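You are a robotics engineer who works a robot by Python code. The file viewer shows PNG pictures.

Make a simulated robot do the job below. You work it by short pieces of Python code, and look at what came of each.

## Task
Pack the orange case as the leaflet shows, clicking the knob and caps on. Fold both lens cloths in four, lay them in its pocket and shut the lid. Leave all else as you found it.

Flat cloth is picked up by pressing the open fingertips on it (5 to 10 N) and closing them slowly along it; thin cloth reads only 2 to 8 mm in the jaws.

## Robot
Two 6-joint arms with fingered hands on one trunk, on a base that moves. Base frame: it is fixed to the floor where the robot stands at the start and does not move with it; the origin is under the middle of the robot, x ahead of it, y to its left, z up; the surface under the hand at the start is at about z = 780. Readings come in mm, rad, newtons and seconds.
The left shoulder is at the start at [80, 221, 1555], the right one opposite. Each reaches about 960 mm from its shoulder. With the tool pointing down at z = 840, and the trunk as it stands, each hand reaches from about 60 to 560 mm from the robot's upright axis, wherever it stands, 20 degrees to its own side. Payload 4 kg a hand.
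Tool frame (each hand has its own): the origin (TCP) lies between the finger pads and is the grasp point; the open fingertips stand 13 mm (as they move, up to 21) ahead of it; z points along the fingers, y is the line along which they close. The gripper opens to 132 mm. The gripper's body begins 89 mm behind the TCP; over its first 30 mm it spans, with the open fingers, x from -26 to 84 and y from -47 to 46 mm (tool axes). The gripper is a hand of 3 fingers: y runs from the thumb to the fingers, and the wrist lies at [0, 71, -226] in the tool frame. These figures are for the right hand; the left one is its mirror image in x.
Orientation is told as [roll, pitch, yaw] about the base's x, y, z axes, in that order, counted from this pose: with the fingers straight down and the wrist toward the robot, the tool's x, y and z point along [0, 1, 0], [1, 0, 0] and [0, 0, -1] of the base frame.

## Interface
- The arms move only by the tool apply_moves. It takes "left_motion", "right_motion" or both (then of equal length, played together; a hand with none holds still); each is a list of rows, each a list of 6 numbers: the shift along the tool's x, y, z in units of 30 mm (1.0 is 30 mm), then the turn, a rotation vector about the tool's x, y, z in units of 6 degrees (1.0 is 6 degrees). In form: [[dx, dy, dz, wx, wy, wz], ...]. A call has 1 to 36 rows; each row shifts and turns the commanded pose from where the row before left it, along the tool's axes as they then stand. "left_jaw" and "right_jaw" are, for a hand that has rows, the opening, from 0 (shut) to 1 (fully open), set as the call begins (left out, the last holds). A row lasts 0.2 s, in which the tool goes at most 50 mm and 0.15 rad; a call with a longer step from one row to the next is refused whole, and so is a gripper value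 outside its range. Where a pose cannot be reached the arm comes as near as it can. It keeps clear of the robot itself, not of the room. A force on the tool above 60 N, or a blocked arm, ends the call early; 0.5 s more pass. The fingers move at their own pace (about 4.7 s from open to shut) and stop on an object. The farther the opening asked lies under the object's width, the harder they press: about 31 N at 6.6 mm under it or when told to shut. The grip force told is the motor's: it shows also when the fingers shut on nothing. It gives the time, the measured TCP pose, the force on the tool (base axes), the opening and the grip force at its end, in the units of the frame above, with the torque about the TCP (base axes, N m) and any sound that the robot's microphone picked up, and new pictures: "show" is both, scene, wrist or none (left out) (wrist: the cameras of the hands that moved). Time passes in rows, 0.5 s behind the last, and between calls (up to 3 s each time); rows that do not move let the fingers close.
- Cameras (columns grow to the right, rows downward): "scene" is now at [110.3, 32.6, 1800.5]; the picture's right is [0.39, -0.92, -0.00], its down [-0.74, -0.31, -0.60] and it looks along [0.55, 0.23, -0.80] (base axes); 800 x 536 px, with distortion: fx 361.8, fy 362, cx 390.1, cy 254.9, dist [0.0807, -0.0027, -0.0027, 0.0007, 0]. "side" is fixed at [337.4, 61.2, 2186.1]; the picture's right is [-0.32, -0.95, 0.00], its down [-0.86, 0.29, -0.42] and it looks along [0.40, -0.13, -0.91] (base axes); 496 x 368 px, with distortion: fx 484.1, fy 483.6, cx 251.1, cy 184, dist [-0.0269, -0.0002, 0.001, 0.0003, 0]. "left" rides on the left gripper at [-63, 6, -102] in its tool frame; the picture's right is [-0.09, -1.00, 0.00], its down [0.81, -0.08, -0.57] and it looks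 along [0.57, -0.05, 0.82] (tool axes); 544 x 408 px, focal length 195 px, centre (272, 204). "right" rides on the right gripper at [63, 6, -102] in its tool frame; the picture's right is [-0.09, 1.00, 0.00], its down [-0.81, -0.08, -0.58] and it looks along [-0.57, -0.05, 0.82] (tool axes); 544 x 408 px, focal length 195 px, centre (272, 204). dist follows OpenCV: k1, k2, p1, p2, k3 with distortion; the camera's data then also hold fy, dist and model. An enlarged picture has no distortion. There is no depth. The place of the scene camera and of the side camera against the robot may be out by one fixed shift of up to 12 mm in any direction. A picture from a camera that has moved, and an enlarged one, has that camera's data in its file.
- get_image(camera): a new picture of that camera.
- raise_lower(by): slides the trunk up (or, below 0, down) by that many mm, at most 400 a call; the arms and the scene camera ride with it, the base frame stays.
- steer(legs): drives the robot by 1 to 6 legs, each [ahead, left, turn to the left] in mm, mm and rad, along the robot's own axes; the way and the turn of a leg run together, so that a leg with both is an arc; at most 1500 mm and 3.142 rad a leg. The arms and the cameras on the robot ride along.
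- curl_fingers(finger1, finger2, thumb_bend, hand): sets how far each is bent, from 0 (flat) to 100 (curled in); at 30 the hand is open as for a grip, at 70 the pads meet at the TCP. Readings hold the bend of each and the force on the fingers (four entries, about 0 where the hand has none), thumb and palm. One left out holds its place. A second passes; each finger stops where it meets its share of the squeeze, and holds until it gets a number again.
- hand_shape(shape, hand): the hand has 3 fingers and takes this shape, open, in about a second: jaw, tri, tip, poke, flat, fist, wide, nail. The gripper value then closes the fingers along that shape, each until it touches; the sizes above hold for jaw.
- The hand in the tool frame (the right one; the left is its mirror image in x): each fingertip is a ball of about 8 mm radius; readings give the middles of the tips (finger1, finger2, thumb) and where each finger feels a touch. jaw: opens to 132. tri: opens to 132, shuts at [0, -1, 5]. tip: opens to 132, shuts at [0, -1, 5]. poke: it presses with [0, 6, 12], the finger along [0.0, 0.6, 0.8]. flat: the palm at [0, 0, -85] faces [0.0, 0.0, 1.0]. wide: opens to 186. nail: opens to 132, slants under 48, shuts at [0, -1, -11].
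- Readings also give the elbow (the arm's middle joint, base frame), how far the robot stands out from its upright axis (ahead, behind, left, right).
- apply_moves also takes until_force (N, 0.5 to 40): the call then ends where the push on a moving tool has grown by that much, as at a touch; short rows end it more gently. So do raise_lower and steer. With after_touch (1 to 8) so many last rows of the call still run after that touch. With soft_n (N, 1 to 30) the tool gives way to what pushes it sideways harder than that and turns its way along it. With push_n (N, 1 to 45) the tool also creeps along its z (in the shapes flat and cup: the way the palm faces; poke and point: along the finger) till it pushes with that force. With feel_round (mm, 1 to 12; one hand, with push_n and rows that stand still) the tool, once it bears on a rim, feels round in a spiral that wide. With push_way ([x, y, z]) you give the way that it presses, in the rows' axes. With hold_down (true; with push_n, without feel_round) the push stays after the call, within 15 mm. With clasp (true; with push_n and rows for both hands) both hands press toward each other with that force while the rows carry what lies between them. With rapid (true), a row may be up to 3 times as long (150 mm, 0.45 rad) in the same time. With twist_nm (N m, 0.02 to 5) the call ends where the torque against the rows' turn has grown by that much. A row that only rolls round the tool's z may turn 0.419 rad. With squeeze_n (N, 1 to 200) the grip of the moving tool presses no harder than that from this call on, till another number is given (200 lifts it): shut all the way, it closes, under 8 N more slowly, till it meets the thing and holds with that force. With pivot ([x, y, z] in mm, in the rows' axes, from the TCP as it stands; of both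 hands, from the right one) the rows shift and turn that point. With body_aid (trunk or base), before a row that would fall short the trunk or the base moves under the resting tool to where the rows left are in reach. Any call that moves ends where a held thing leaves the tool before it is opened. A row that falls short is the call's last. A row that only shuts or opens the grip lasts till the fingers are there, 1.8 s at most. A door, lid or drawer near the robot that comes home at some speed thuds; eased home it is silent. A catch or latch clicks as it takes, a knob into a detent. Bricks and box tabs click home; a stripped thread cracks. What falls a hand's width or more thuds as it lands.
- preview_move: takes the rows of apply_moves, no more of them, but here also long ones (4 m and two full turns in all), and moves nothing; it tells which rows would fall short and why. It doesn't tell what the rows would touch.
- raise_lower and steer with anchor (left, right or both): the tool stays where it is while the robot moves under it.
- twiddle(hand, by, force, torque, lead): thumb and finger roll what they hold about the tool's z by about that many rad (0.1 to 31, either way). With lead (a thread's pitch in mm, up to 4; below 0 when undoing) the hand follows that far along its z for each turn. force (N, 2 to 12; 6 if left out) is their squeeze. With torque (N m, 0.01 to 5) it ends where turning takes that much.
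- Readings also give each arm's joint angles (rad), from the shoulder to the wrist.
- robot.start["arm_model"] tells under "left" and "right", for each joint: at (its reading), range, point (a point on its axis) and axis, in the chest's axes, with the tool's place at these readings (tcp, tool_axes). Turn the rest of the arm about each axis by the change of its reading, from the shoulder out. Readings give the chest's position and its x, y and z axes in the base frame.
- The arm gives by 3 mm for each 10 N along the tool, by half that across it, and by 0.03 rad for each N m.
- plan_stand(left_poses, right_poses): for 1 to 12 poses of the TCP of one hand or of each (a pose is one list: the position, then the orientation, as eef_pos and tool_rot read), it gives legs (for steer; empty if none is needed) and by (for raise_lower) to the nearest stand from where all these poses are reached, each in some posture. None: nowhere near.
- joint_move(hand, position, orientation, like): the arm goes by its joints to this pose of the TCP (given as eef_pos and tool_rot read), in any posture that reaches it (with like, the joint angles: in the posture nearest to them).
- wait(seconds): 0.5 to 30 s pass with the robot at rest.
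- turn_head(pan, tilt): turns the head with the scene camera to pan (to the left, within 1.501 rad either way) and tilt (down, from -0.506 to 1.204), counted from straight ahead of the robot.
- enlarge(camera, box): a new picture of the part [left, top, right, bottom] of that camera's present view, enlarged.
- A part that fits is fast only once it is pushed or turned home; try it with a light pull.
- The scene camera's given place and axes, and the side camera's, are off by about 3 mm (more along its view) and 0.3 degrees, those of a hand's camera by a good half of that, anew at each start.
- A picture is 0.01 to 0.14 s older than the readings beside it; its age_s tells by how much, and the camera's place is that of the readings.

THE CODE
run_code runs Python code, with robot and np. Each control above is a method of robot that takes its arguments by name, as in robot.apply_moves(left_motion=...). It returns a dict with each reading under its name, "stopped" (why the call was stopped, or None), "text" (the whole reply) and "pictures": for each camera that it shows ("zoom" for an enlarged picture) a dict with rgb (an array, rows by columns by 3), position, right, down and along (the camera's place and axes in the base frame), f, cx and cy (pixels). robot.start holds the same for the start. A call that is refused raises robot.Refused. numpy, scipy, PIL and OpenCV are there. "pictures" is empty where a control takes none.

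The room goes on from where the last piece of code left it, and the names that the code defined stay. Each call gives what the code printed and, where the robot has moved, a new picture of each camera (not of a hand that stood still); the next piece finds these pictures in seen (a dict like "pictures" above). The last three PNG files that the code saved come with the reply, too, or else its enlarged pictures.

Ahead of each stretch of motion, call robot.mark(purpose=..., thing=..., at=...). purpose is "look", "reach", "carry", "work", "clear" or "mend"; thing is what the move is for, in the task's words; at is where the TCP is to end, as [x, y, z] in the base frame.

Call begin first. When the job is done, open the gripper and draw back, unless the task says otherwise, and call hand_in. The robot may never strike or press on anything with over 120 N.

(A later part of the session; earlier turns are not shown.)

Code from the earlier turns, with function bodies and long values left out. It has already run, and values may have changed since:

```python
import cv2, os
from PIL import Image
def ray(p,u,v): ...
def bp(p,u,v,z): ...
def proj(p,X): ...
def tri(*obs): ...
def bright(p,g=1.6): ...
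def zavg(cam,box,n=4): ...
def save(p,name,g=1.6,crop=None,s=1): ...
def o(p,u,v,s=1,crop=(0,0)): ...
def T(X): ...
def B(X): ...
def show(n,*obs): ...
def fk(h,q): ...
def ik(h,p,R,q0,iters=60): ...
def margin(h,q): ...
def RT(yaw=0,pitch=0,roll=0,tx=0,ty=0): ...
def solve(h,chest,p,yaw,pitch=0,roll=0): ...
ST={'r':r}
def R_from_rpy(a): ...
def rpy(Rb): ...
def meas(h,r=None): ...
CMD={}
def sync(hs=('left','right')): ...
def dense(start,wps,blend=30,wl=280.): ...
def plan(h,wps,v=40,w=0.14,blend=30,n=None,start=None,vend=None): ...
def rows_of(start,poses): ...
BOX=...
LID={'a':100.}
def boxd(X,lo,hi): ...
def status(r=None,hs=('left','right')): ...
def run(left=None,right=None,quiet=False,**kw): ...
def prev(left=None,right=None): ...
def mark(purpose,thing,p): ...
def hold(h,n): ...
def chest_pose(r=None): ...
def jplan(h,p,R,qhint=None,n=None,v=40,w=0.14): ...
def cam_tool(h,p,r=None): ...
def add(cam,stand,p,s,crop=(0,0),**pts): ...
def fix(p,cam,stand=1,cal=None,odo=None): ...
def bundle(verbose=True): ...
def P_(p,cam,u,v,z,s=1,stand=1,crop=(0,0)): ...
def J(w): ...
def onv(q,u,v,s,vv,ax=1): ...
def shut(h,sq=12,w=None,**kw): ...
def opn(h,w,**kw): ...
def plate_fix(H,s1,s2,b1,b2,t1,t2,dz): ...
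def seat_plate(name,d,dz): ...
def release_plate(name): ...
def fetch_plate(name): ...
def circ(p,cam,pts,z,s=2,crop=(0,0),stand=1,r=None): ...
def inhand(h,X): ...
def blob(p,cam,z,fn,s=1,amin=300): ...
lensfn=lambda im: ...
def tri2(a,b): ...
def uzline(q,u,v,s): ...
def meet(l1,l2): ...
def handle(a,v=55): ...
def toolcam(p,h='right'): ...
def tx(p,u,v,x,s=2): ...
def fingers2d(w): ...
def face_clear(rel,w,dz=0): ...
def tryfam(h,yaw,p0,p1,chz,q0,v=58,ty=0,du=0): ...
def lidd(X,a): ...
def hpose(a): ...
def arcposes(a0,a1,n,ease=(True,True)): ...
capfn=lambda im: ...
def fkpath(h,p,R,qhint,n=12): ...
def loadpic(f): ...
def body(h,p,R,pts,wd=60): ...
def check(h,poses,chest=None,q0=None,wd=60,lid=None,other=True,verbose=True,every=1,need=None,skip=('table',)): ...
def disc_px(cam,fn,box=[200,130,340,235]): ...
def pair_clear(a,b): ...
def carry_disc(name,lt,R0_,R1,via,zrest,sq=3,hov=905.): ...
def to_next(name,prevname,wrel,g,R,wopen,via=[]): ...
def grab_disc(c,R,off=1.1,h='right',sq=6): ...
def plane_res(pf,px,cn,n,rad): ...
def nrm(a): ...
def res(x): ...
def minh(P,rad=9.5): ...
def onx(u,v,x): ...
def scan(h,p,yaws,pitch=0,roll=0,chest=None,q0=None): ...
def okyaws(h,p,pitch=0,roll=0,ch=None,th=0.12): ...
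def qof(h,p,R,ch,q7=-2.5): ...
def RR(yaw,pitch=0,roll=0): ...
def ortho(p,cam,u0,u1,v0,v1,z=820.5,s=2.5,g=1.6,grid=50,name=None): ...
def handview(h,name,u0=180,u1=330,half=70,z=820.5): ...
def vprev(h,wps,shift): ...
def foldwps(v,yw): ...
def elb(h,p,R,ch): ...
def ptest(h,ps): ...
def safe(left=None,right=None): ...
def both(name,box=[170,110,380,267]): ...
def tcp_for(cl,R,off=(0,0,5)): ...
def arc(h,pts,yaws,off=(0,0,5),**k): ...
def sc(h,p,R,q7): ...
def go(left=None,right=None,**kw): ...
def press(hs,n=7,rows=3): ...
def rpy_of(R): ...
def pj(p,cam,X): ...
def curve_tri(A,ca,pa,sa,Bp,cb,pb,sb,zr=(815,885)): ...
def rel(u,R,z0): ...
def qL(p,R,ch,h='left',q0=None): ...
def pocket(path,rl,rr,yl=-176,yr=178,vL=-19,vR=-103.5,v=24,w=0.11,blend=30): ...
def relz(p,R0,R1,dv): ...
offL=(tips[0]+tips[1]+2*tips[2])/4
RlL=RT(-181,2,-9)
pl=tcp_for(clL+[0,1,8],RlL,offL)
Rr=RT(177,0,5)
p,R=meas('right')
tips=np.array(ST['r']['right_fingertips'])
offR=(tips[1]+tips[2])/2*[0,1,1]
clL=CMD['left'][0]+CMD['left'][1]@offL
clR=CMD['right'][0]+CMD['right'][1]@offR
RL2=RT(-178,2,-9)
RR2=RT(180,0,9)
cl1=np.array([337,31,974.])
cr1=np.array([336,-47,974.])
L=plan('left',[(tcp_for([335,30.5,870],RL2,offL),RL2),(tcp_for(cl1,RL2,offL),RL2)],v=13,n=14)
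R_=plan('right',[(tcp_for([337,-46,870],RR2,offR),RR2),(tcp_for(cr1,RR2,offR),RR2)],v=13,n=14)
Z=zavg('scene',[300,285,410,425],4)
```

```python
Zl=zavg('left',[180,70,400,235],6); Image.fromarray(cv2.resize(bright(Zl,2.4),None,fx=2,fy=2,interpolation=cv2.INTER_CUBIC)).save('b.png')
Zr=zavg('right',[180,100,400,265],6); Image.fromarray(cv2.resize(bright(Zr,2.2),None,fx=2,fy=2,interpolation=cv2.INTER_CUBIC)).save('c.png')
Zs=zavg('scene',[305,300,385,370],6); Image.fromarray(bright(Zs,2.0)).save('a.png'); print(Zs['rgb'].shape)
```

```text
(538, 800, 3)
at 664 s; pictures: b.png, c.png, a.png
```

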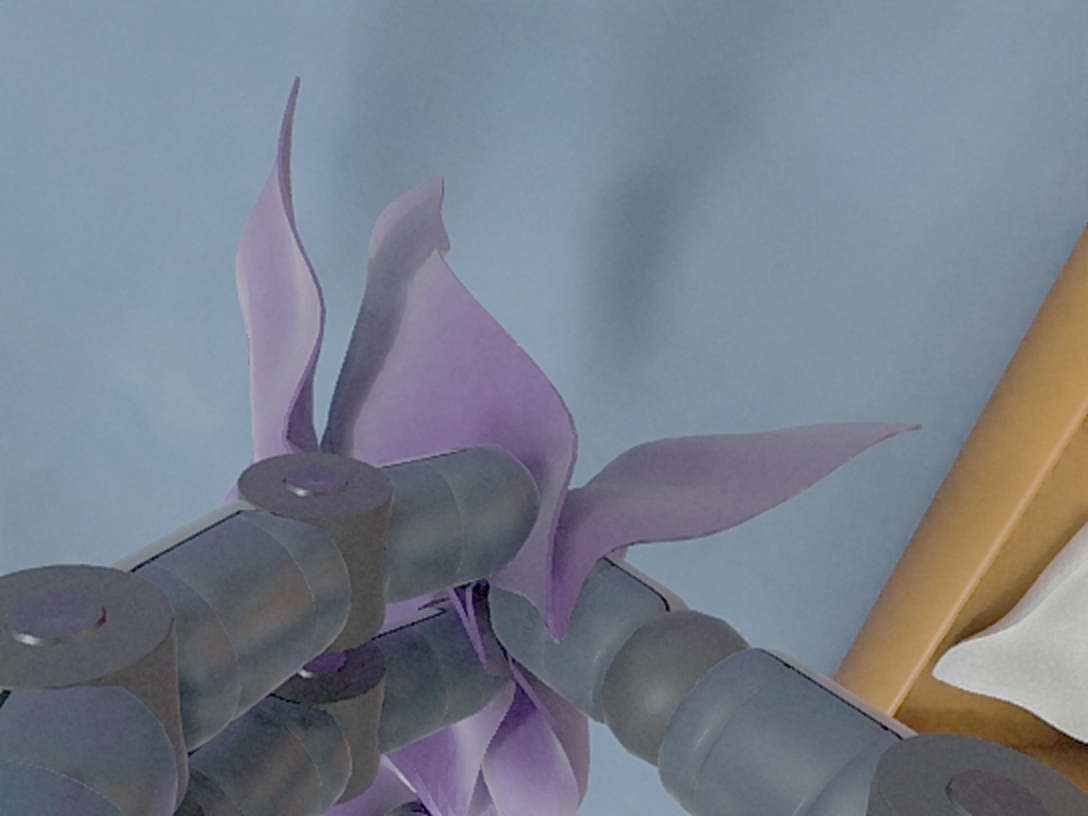

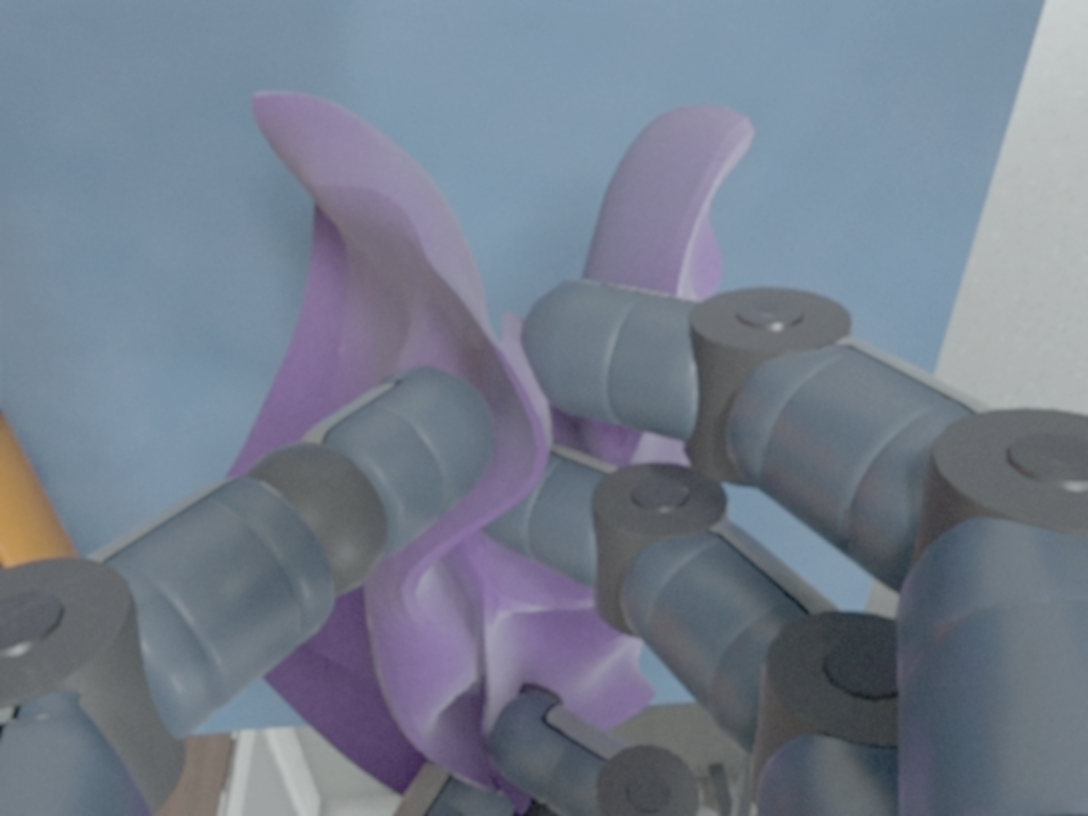

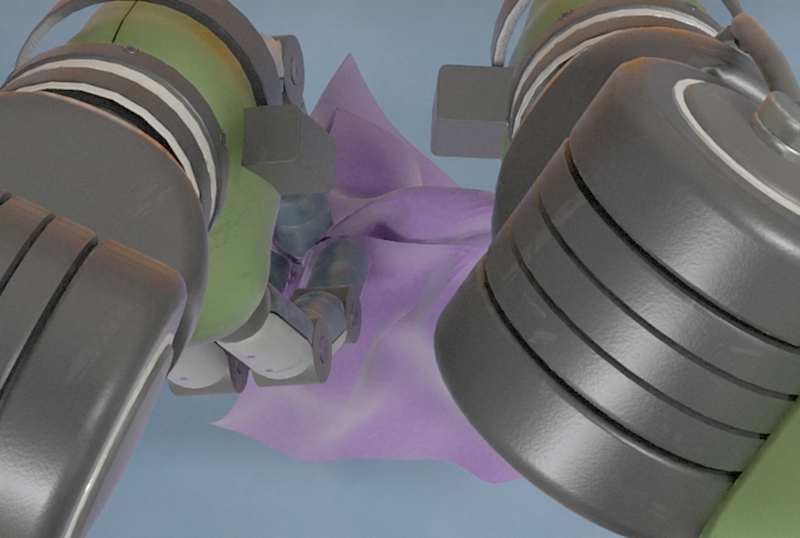

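```python
print('far lower corner',tri2((Zl,'left',1,920,427,2),(Zs,'scene',1,350,53,1)))
print('near top corner',tri2((Zl,'left',1,298,75,2),(Zs,'scene',1,208,424,1)))
print('near right (fold) hem',tri2((Zr,'right',1,752,130,2),(Zs,'scene',1,500,482,1)))
for z in (860,875,890):
    print(z,'near lower',P_(Zl,'left',443,178,z,2),'far right',P_(Zr,'right',255,95,z,2),'near right',P_(Zr,'right',752,130,z,2),'far top',P_(Zs,'scene',338,108,z))
Zp=zavg('scene',[335,220,425,300],4); ortho(Zp,'scene',470,700,-170,50,z=832,s=3.5,g=1.2,grid=25,name='a.png');
```

```text
far lower corner (array([411.23,  31.69, 920.98]), [1.9, 1.9])
near top corner (array([300.48,  69.14, 896.44]), [2.5, 2.5])
near right (fold) hem (array([279.44, -26.77, 866.06]), [11.6, 11.6])
860 near lower [328.34  43.72 860.  ] far right [376.   -51.95 860.  ] near right [271.5  -34.27 860.  ] far top [410.74  42.73 860.  ]
875 near lower [327.69  48.47 875.  ] far right [372.68 -57.13 875.  ] near right [275.76 -40.73 875.  ] far top [405.95  40.46 875.  ]
890 near lower [327.05  53.23 890.  ] far right [369.37 -62.31 890.  ] near right [280.02 -47.2  890.  ] far top [401.16  38.19 890.  ]
at 664 s; pictures: a.png
```

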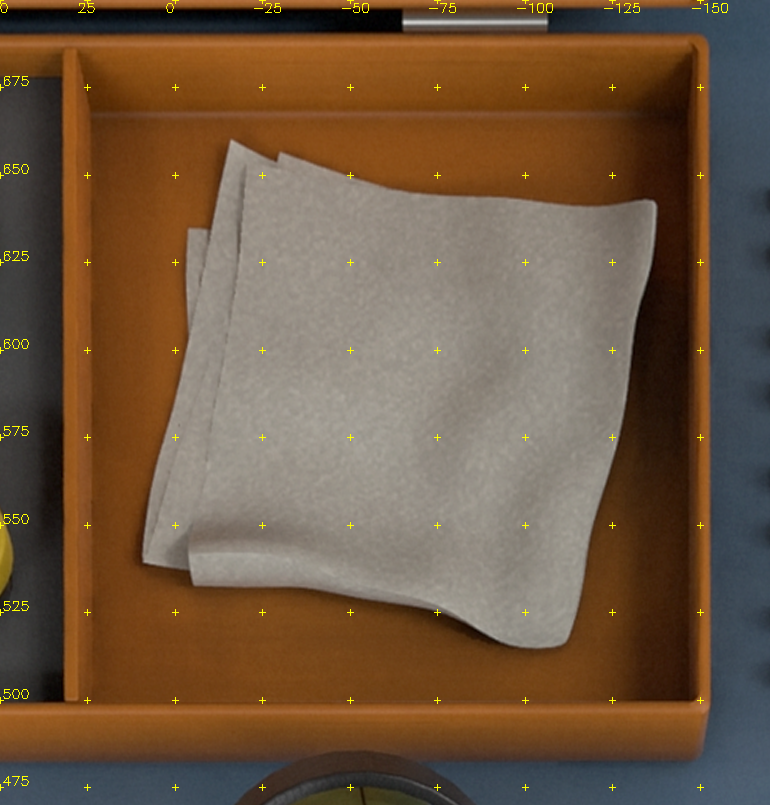

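```python
tips=np.array(ST['r']['right_fingertips']); offR=(tips[1]+tips[2])/2*[0,1,1]; print(offR)
L,R_=pocket([(520,985,12),(600,979,24),(640,960,28)],-8,9,-178,180,vL=-22,vR=-100)
check('left',L,wd=5); check('right',R_,wd=5); pair_clear(L,R_)
print(len(L), L[-1][0]+L[-1][1]@offL, R_[-1][0]+R_[-1][1]@offR)
print([np.round((a[0]+a[1]@offL)-(b[0]+b[1]@offR),1).tolist() for a,b in zip(L,R_)][:7])
safe(L,R_)
```

```text
[-0.   2.2  4.8]
left 15 rows; ikerr 0.0 margin 0.32 dq 0.09 {'other': (18, 'finger')} q [-0.32  0.01  0.    1.56 -0.51 -0.44 -2.44]
right 15 rows; ikerr 0.0 margin 0.53 dq 0.09 {} q [-0.45  0.08  0.    1.49 -0.68 -0.49 -2.25]
arms clear by 33
15 [642. -22. 960.] [ 639. -100.  960.]
[[2.9, 77.9, 0.4], [2.9, 78.0, 0.3], [2.9, 78.0, 0.2], [3.0, 78.0, 0.1], [3.0, 78.0, 0.0], [3.0, 78.0, 0.0], [3.0, 78.0, 0.0]]
at 664 s; pictures: scene, side
```

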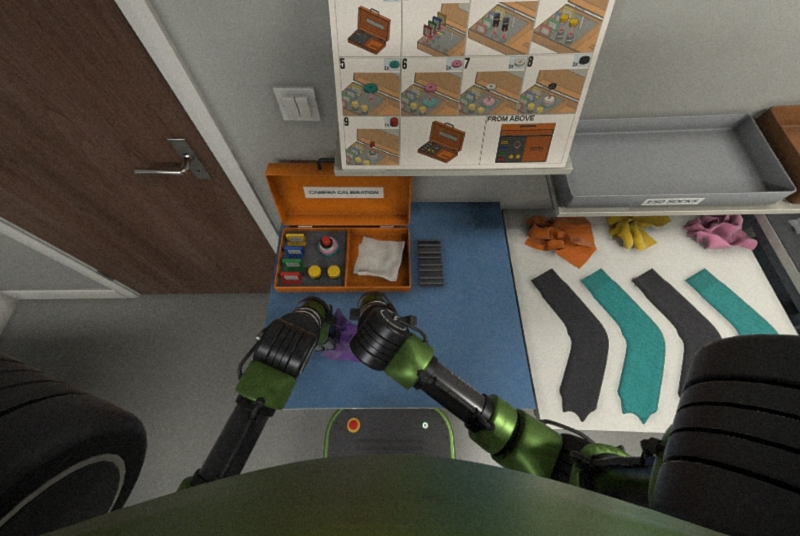

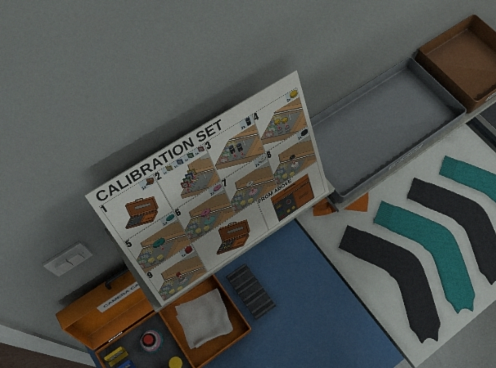

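```python
mark('carry','purple lens cloth',L[-1][0])
r=run(L,R_)
both('b.png',box=[120,60,424,288])
Zs=zavg('scene',[320,200,430,300],4); Image.fromarray(bright(Zs,1.6)).save('a.png')
Zd=zavg('side',[140,270,270,368],4); Image.fromarray(cv2.resize(bright(Zd,2.0),None,fx=2,fy=2,interpolation=cv2.INTER_CUBIC)).save('c.png')
```

```text
left at [635.09 -21.47 960.6 ] cmd-err [0.57 0.28 0.15] [-0.06  0.2  -0.29] F [ 2.16 -2.85 -1.  ] w 0.4 g 19.9
right at [ 639.32 -100.41  961.2 ] cmd-err [ 0.61  0.34 -4.02] [-0.16  0.61  0.12] F [0.11 1.74 2.2 ] w 2.0 g 17.9
t 667.6 chest z 1537.5 stopped: None ["left joints allow a turn about the tool's z of: [0.0, -5.76]", "right joints allow a turn about the tool's z of: [5.76, -0.175]"]
at 668 s; pictures: scene, right, left, side, b.png, a.png, c.png
```

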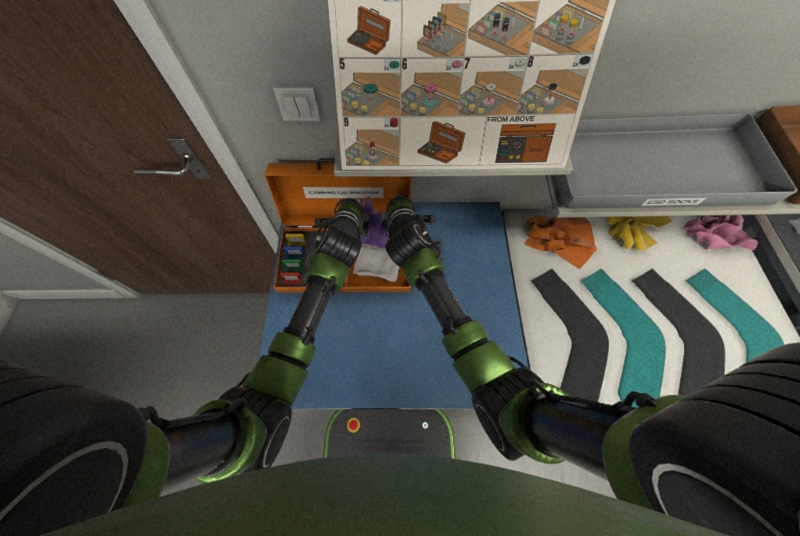

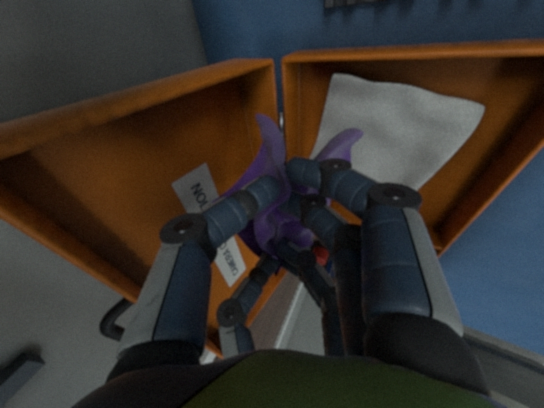

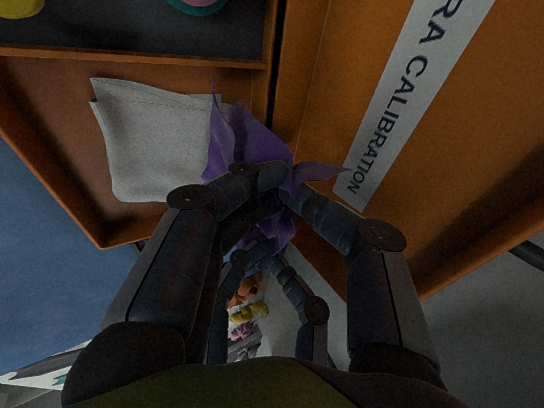

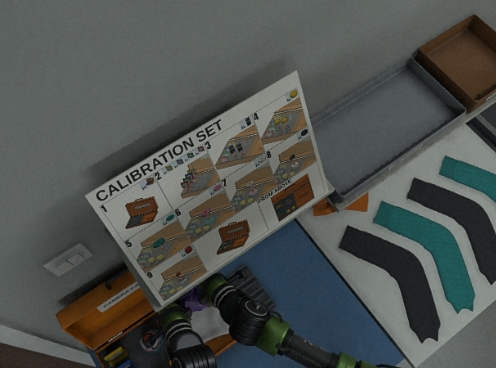

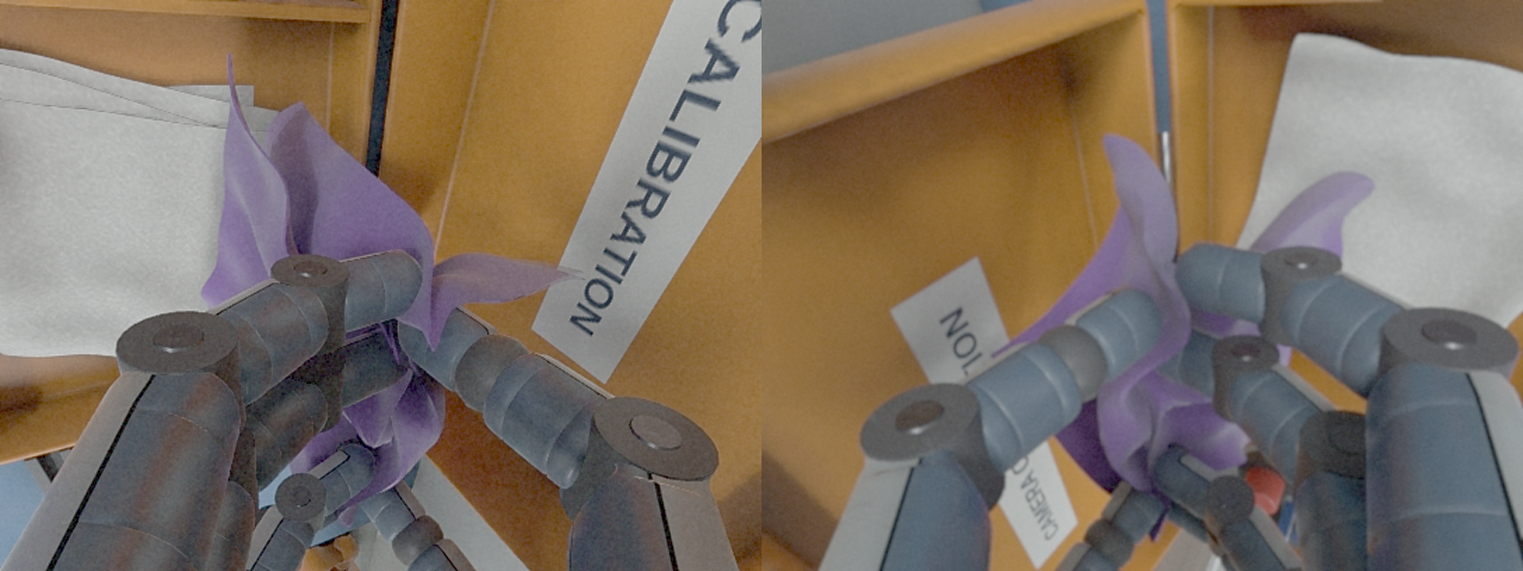

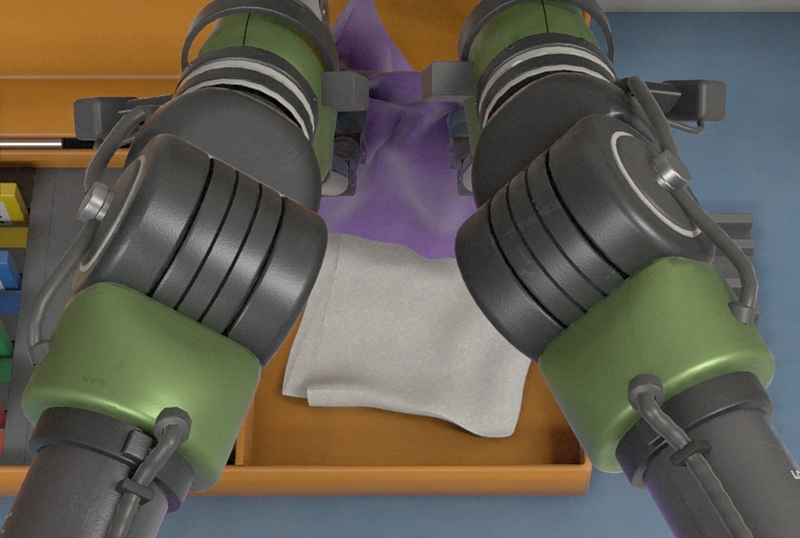

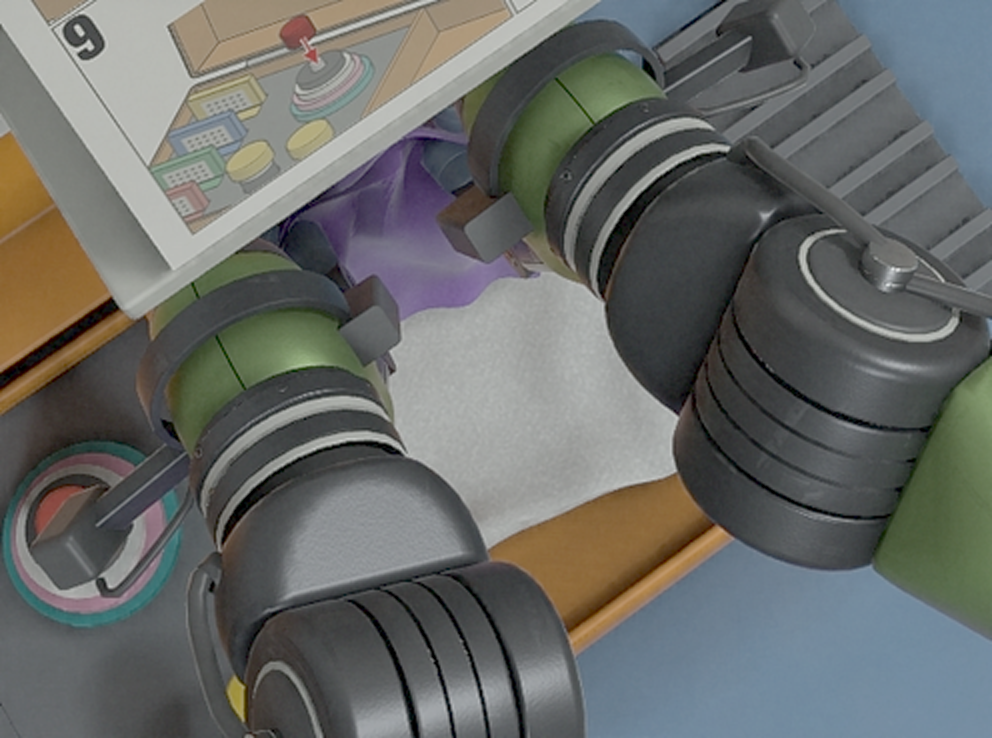

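```python
Zl=zavg('left',[180,70,400,235],6); Image.fromarray(cv2.resize(bright(Zl,2.6),None,fx=2,fy=2,interpolation=cv2.INTER_CUBIC)).save('b.png')
Zr=zavg('right',[200,90,420,255],6); Image.fromarray(cv2.resize(bright(Zr,2.4),None,fx=2,fy=2,interpolation=cv2.INTER_CUBIC)).save('c.png')
Zs=zavg('scene',[345,195,405,265],6); Image.fromarray(bright(Zs,2.0)).save('a.png'); print(Zs['rgb'].shape)
```

```text
(538, 800, 3)
at 668 s; pictures: b.png, c.png, a.png
```

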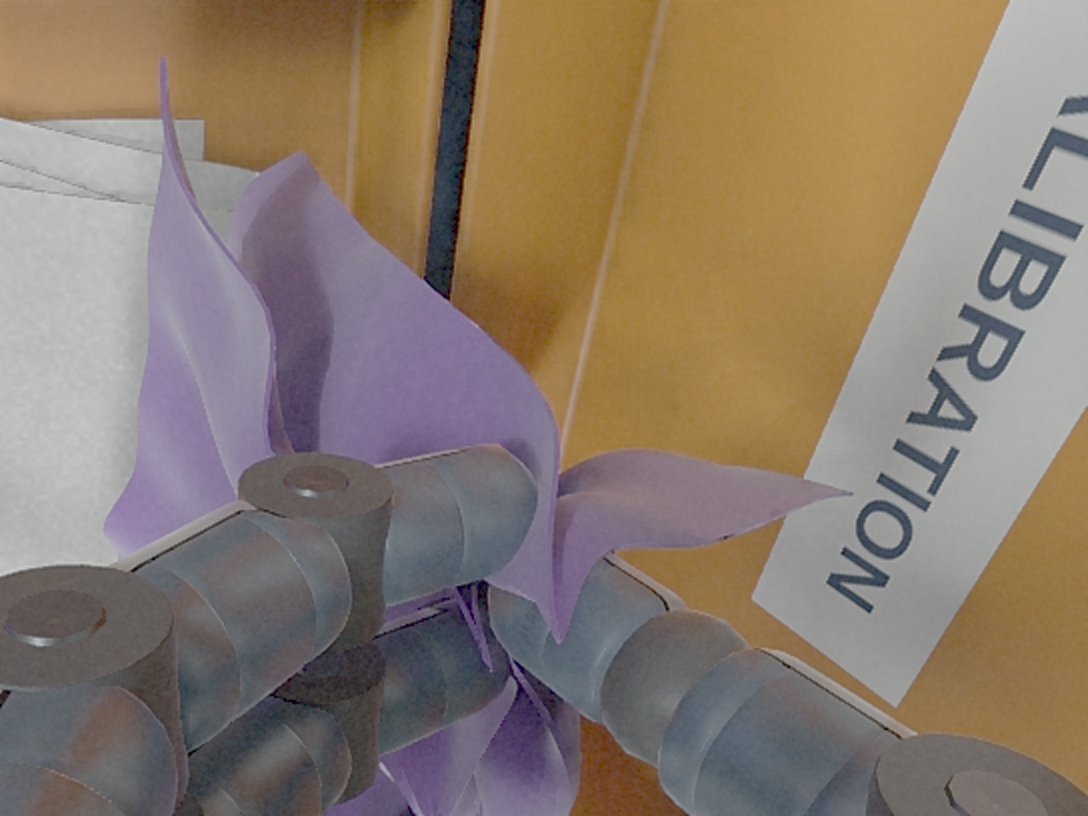

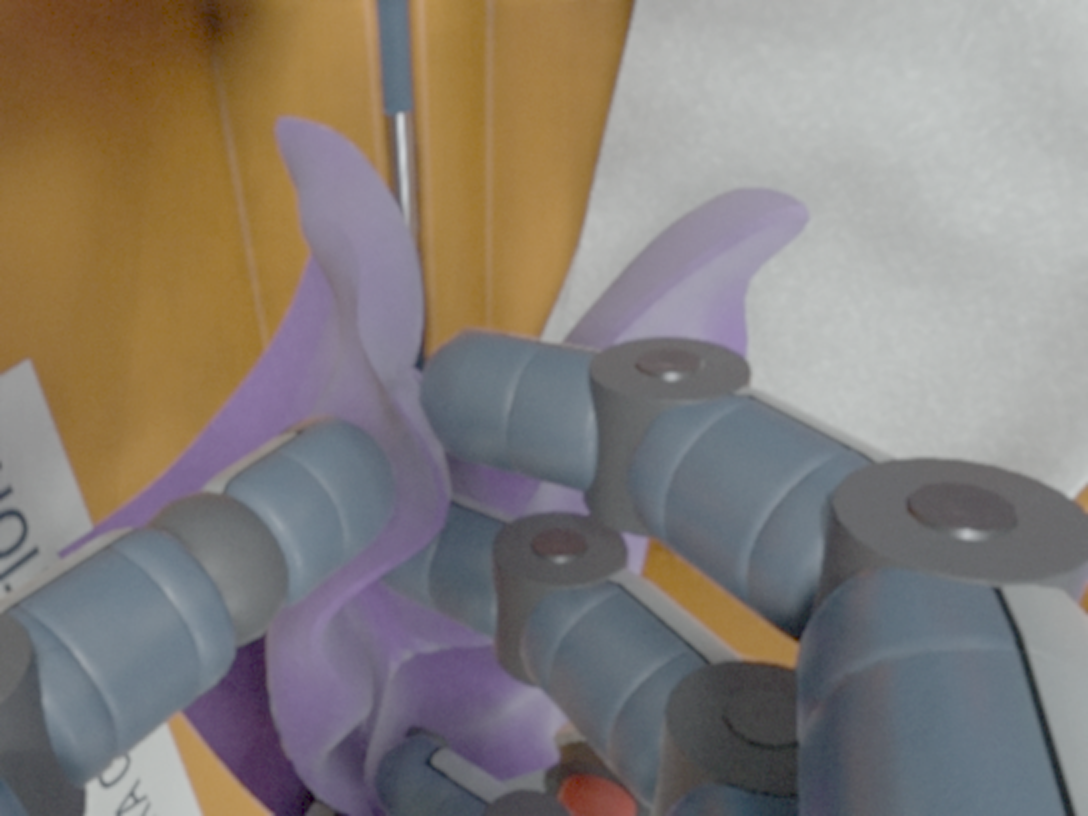

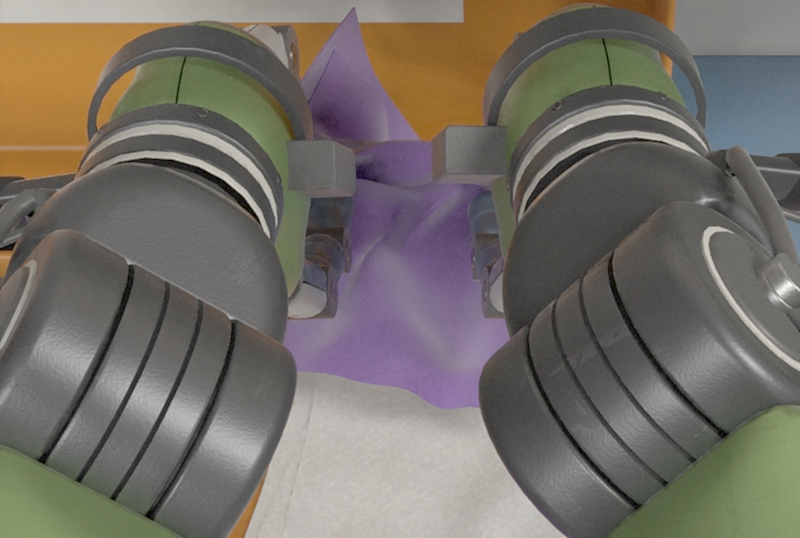

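```python
print('far lower corner',tri2((Zl,'left',1,852,493,2),(Zs,'scene',1,355,7,1)))
print('near hem knee',tri2((Zl,'left',1,104,528,2),(Zs,'scene',1,445,407,1)))
for z in (845,855,865,875,885):
    print(z,'near top',P_(Zl,'left',162,58,z,2).round(),'near lower',P_(Zl,'left',303,153,z,2).round(),'far right',P_(Zr,'right',280,120,z,2).round(),'near right',P_(Zr,'right',806,212,z,2).round(),'hem',P_(Zs,'scene',310,373,z).round(),P_(Zs,'scene',478,407,z).round())
print(BOX); print(LID)
```

```text
far lower corner (array([729.5 , -35.99, 940.4 ]), [1.5, 1.5])
near hem knee (array([606.29, -70.06, 863.05]), [2.0, 2.0])
845 near top [632.  11. 845.] near lower [658.  -5. 845.] far right [716. -99. 845.] near right [601. -91. 845.] hem [628. -17. 845.] [614. -81. 845.]
855 near top [629.  13. 855.] near lower [654.  -2. 855.] far right [ 709. -103.  855.] near right [601. -96. 855.] hem [623. -18. 855.] [608. -81. 855.]
865 near top [627.  15. 865.] near lower [650.   1. 865.] far right [ 703. -108.  865.] near right [ 600. -100.  865.] hem [617. -19. 865.] [603. -81. 865.]
875 near top [625.  18. 875.] near lower [647.   5. 875.] far right [ 697. -112.  875.] near right [ 600. -105.  875.] hem [612. -20. 875.] [598. -82. 875.]
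885 near top [622.  20. 885.] near lower [643.   8. 885.] far right [ 690. -116.  885.] near right [ 599. -109.  885.] hem [606. -21. 885.] [593. -82. 885.]
{'wall': ([797, -3000, 0], [900, 3000, 3000]), 'table': ([200, -442, 790], [796, 240, 819.5]), 'shelf': ([579, -448, 1203], [800, 15, 1226]), 'leaflet': ([590, -435, 1226], [800, 0, 1290]), 'leaflet2': ([635, -435, 1300], [800, 0, 1500]), 'trayshelf': ([572, -1300, 1065], [800, -455, 1160]), 'bracket': ([770, -470, 1000], [800, -440, 1100]), 'switch': ([788, 66, 1145], [805, 160, 1235]), 'doorhandle': ([730, 320, 1020], [800, 480, 1090]), 'doorframe': ([778, 240, 0], [800, 330, 2100]), 'brk1': ([786, -9, 1104], [805, 9, 1206]), 'brk2': ([600, -9, 1188], [805, 9, 1206]), 'front': ([488, -152, 819], [493, 218, 857]), 'back': ([671, -152, 819], [677, 218, 857]), 'rwall': ([488, -152, 819], [677, -146, 857]), 'div': ([488, 26, 819], [677, 218, 857]), 'parts': ([505, 55, 819], [665, 205, 890]), 'rack': ([505, -246, 819], [655, -178, 850])}
{'a': 99.4}
at 668 s; pictures: none, as the robot has not moved
```

```python
Zr2=zavg('right',[300,50,500,200],5); Image.fromarray(cv2.resize(bright(Zr2,2.0),None,fx=2,fy=2,interpolation=cv2.INTER_CUBIC)).save('c.png')
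Zl2=zavg('left',[70,60,270,210],5); Image.fromarray(cv2.resize(bright(Zl2,2.0),None,fx=2,fy=2,interpolation=cv2.INTER_CUBIC)).save('b.png')
ortho(Zr2,'right',470,700,-170,50,z=832,s=3.5,g=1.8,grid=25,name='a.png')
p1=[(672,950,32),(671,935,32),(635,931,28),(600,931,24)]
L,R_=pocket(p1,-8,9,-178,180,vL=-26,vR=-104,v=12,blend=8)
check('left',L,wd=5); check('right',R_,wd=5); pair_clear(L,R_); print(len(L))
```

```text
left 12 rows; ikerr 0.0 margin 0.59 dq 0.09 {'lid': (35, 'finger'), 'other': (32, 'finger')} q [-0.35 -0.06  0.    1.59 -0.53 -0.47 -2.39]
right 12 rows; ikerr 0.0 margin 0.76 dq 0.11 {'lid': (28, 'finger'), 'other': (37, 'wrist')} q [-0.48  0.01  0.    1.52 -0.66 -0.52 -2.24]
arms clear by 33
12
at 668 s; pictures: c.png, b.png, a.png
```

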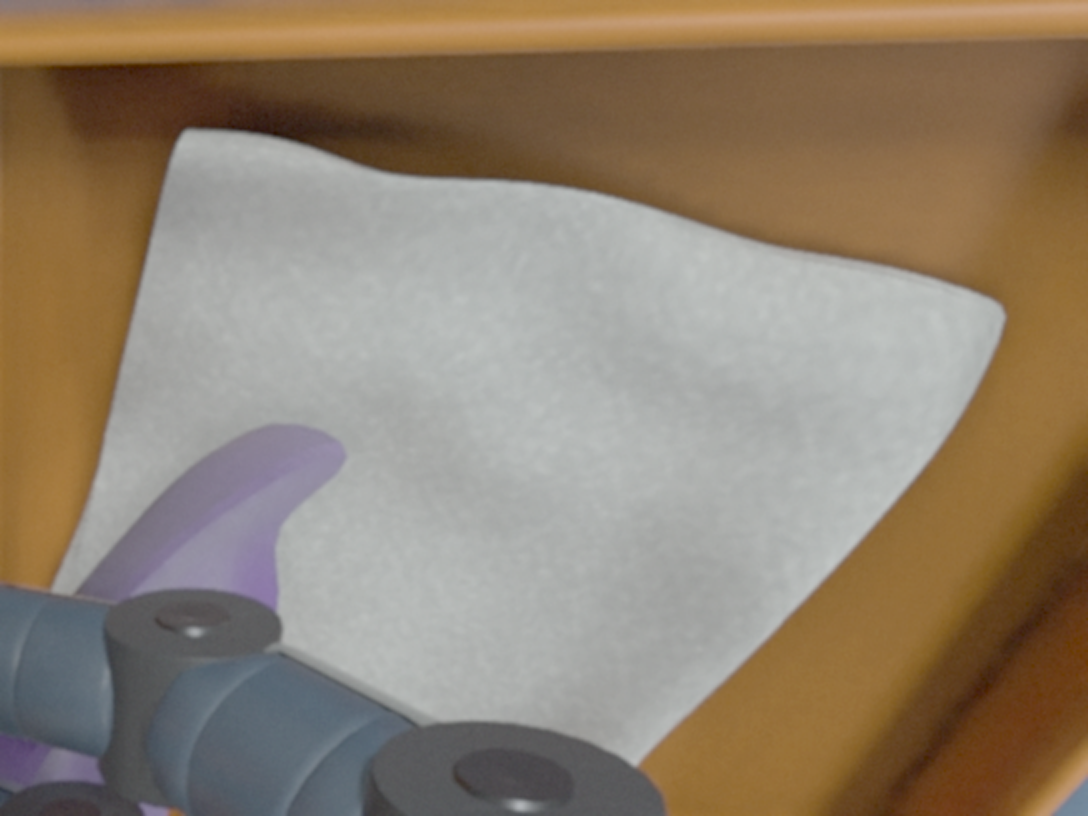

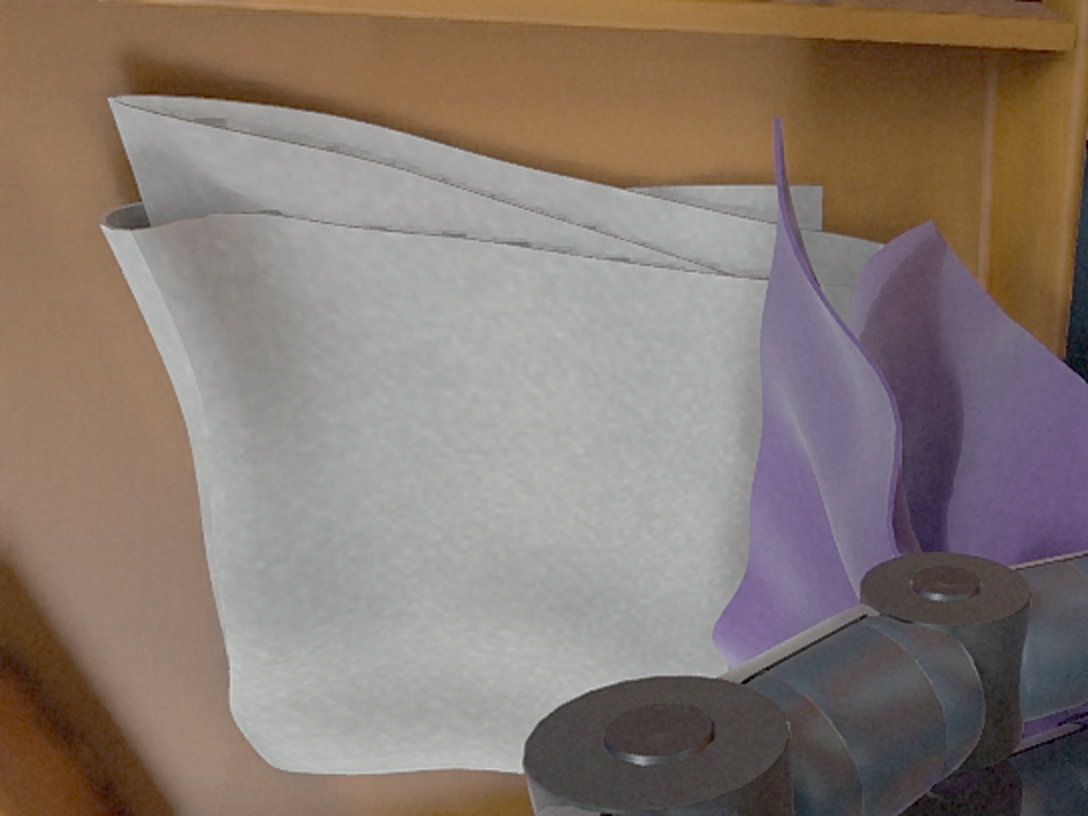

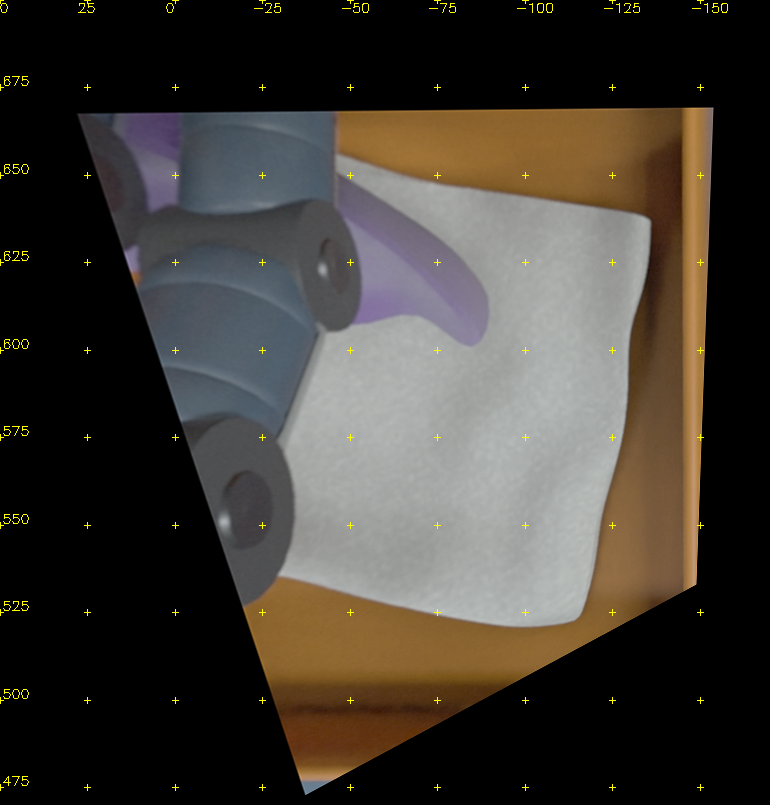

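```python
p1=[(672,948,32),(671,928,32),(635,925,28),(596,924,24)]
L,R_=pocket(p1,-8,9,-178,180,vL=-26,vR=-104,v=12,blend=8)
check('left',L,wd=5,need=10); check('right',R_,wd=5,need=10); safe(L,R_)
mark('carry','purple lens cloth',L[-1][0])
r=run(L,R_)
both('b.png',box=[120,60,424,288])
Zs=zavg('scene',[335,205,415,295],4); Image.fromarray(bright(Zs,1.8)).save('a.png')
Zd=zavg('side',[140,270,270,368],4); Image.fromarray(cv2.resize(bright(Zd,2.0),None,fx=2,fy=2,interpolation=cv2.INTER_CUBIC)).save('c.png')
```

```text
left 13 rows; ikerr 0.0 margin 0.59 dq 0.1 {'lid': (36, 'finger'), 'other': (31, 'finger')} q [-0.36 -0.07  0.    1.57 -0.55 -0.46 -2.36]
right 13 rows; ikerr 0.0 margin 0.76 dq 0.13 {'lid': (29, 'finger'), 'other': (37, 'wrist')} q [-0.48  0.    0.    1.51 -0.69 -0.51 -2.2 ]
left at [590.72 -25.45 925.4 ] cmd-err [0.15 0.31 0.43] [-0.1  -0.19 -0.29] F [ 2.94 -3.4  -1.9 ] w 0.4 g 20.0
right at [ 595.92 -104.99  925.6 ] cmd-err [ 0.84 -0.24 -3.63] [-0.16  0.11  0.25] F [0.31 1.37 1.7 ] w 2.0 g 18.2
t 671.0 chest z 1537.5 stopped: None ["left joints allow a turn about the tool's z of: [0.0, -5.76]", "right joints allow a turn about the tool's z of: [5.585, -0.175]"]
at 672 s; pictures: scene, right, left, side, b.png, a.png, c.png
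```

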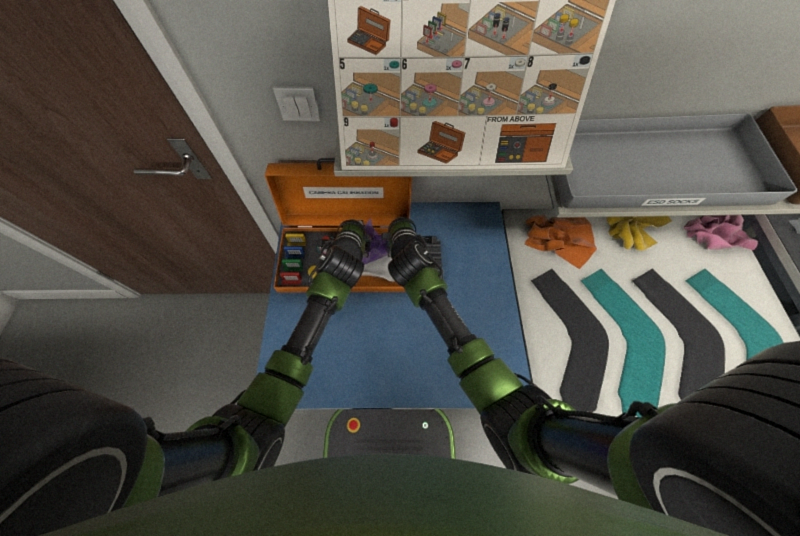

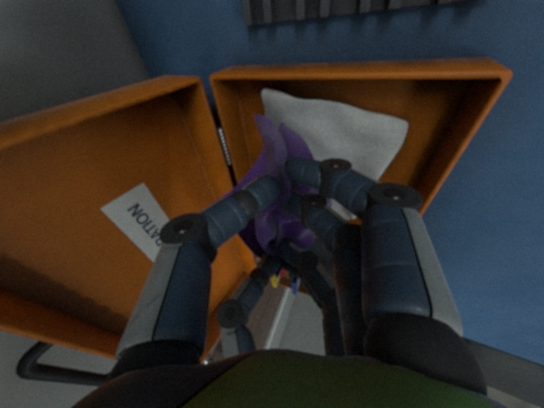

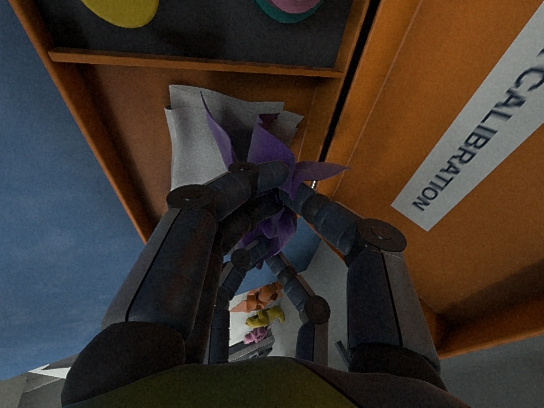

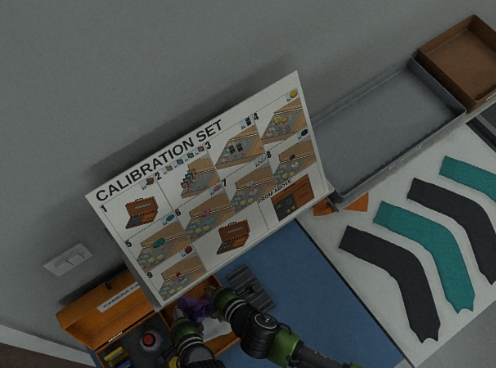

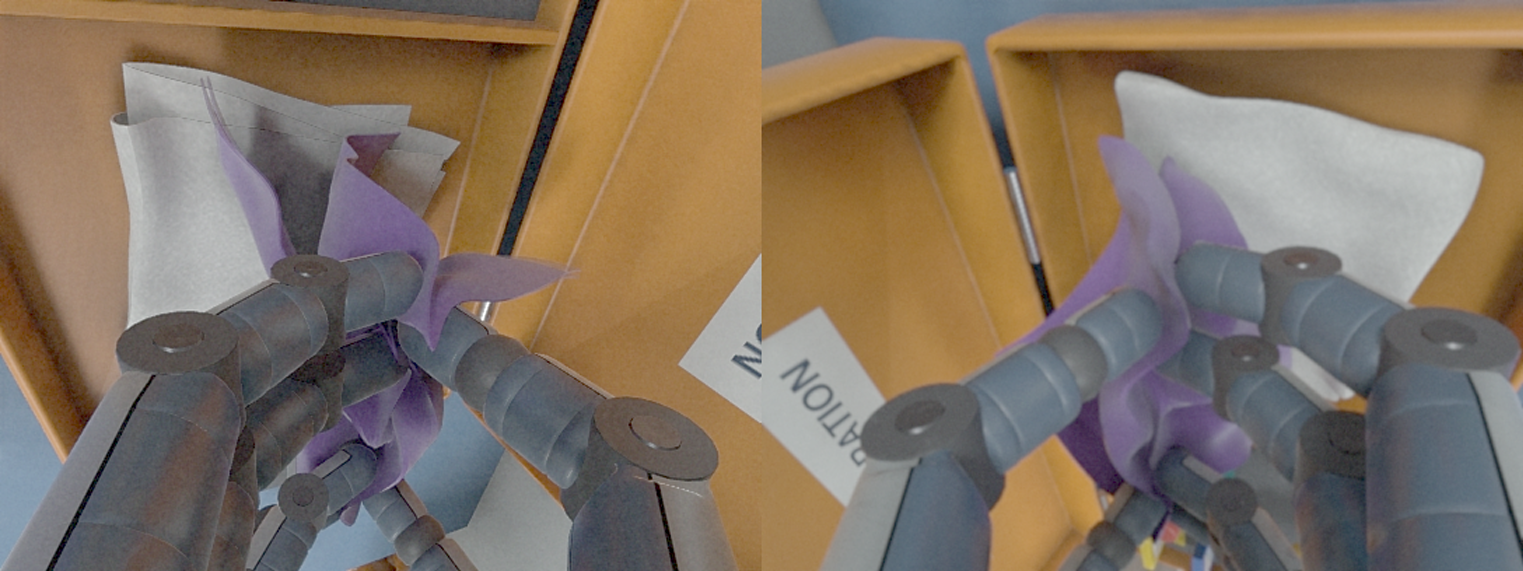

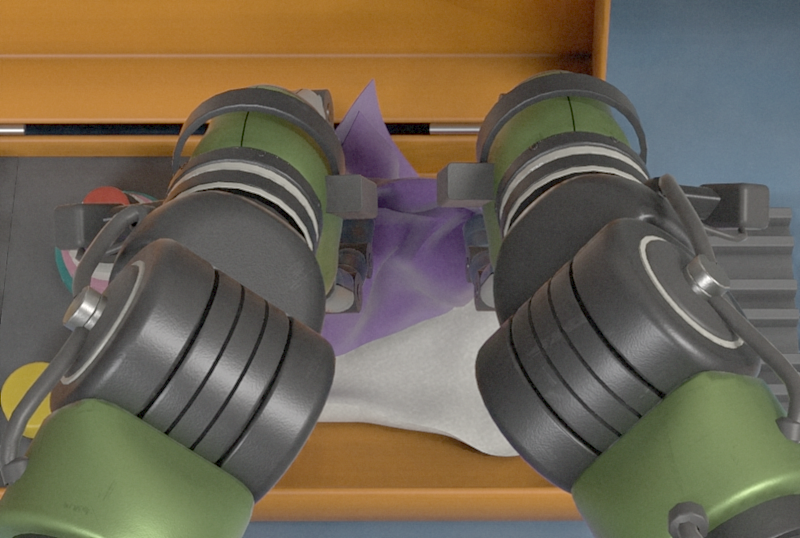

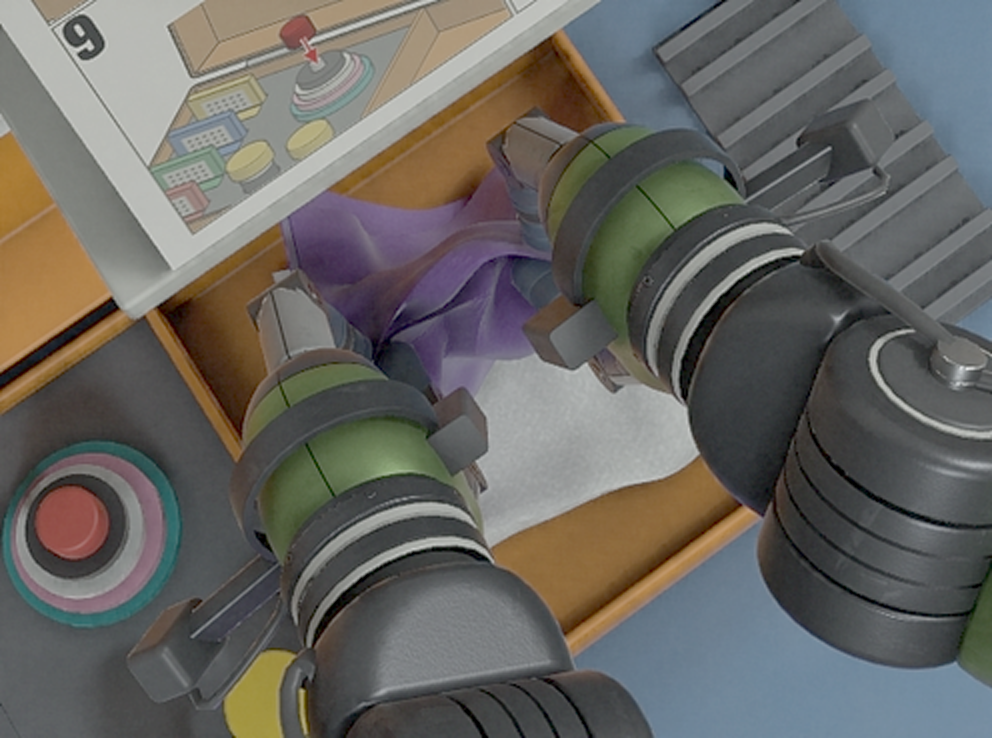

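```python
Zl=zavg('left',[160,70,360,220],6); Image.fromarray(cv2.resize(bright(Zl,2.8),None,fx=2,fy=2,interpolation=cv2.INTER_CUBIC)).save('b.png')
Zr=zavg('right',[220,90,380,210],6); Image.fromarray(cv2.resize(bright(Zr,2.6),None,fx=2,fy=2,interpolation=cv2.INTER_CUBIC)).save('c.png')
p,R=meas('left'); cl=p+R@offL; print(cl)
Zb=zavg('left',[120,60,424,288],1)
for z in (835,845,855,865):
    X=P_(Zb,'left',205,78,z,1.4); print(z,X.round(),np.linalg.norm(X-cl).round(),'lower corner',P_(Zb,'left',399,133,z,1.4).round())
print('near fold hem',P_(zavg('right',[120,60,424,288],1),'right',1167-762,157,831,1.4))
```

```text
[598.15 -25.73 924.46]
835 [567.   6. 835.] 100.0 lower corner [635. -12. 835.]
845 [566.   8. 845.] 92.0 lower corner [630.  -8. 845.]
855 [565.  11. 855.] 85.0 lower corner [625.  -4. 855.]
865 [563.  14. 865.] 79.0 lower corner [620.  -1. 865.]
near fold hem [ 624.6  -107.63  831.  ]
at 672 s; pictures: b.png, c.png
```

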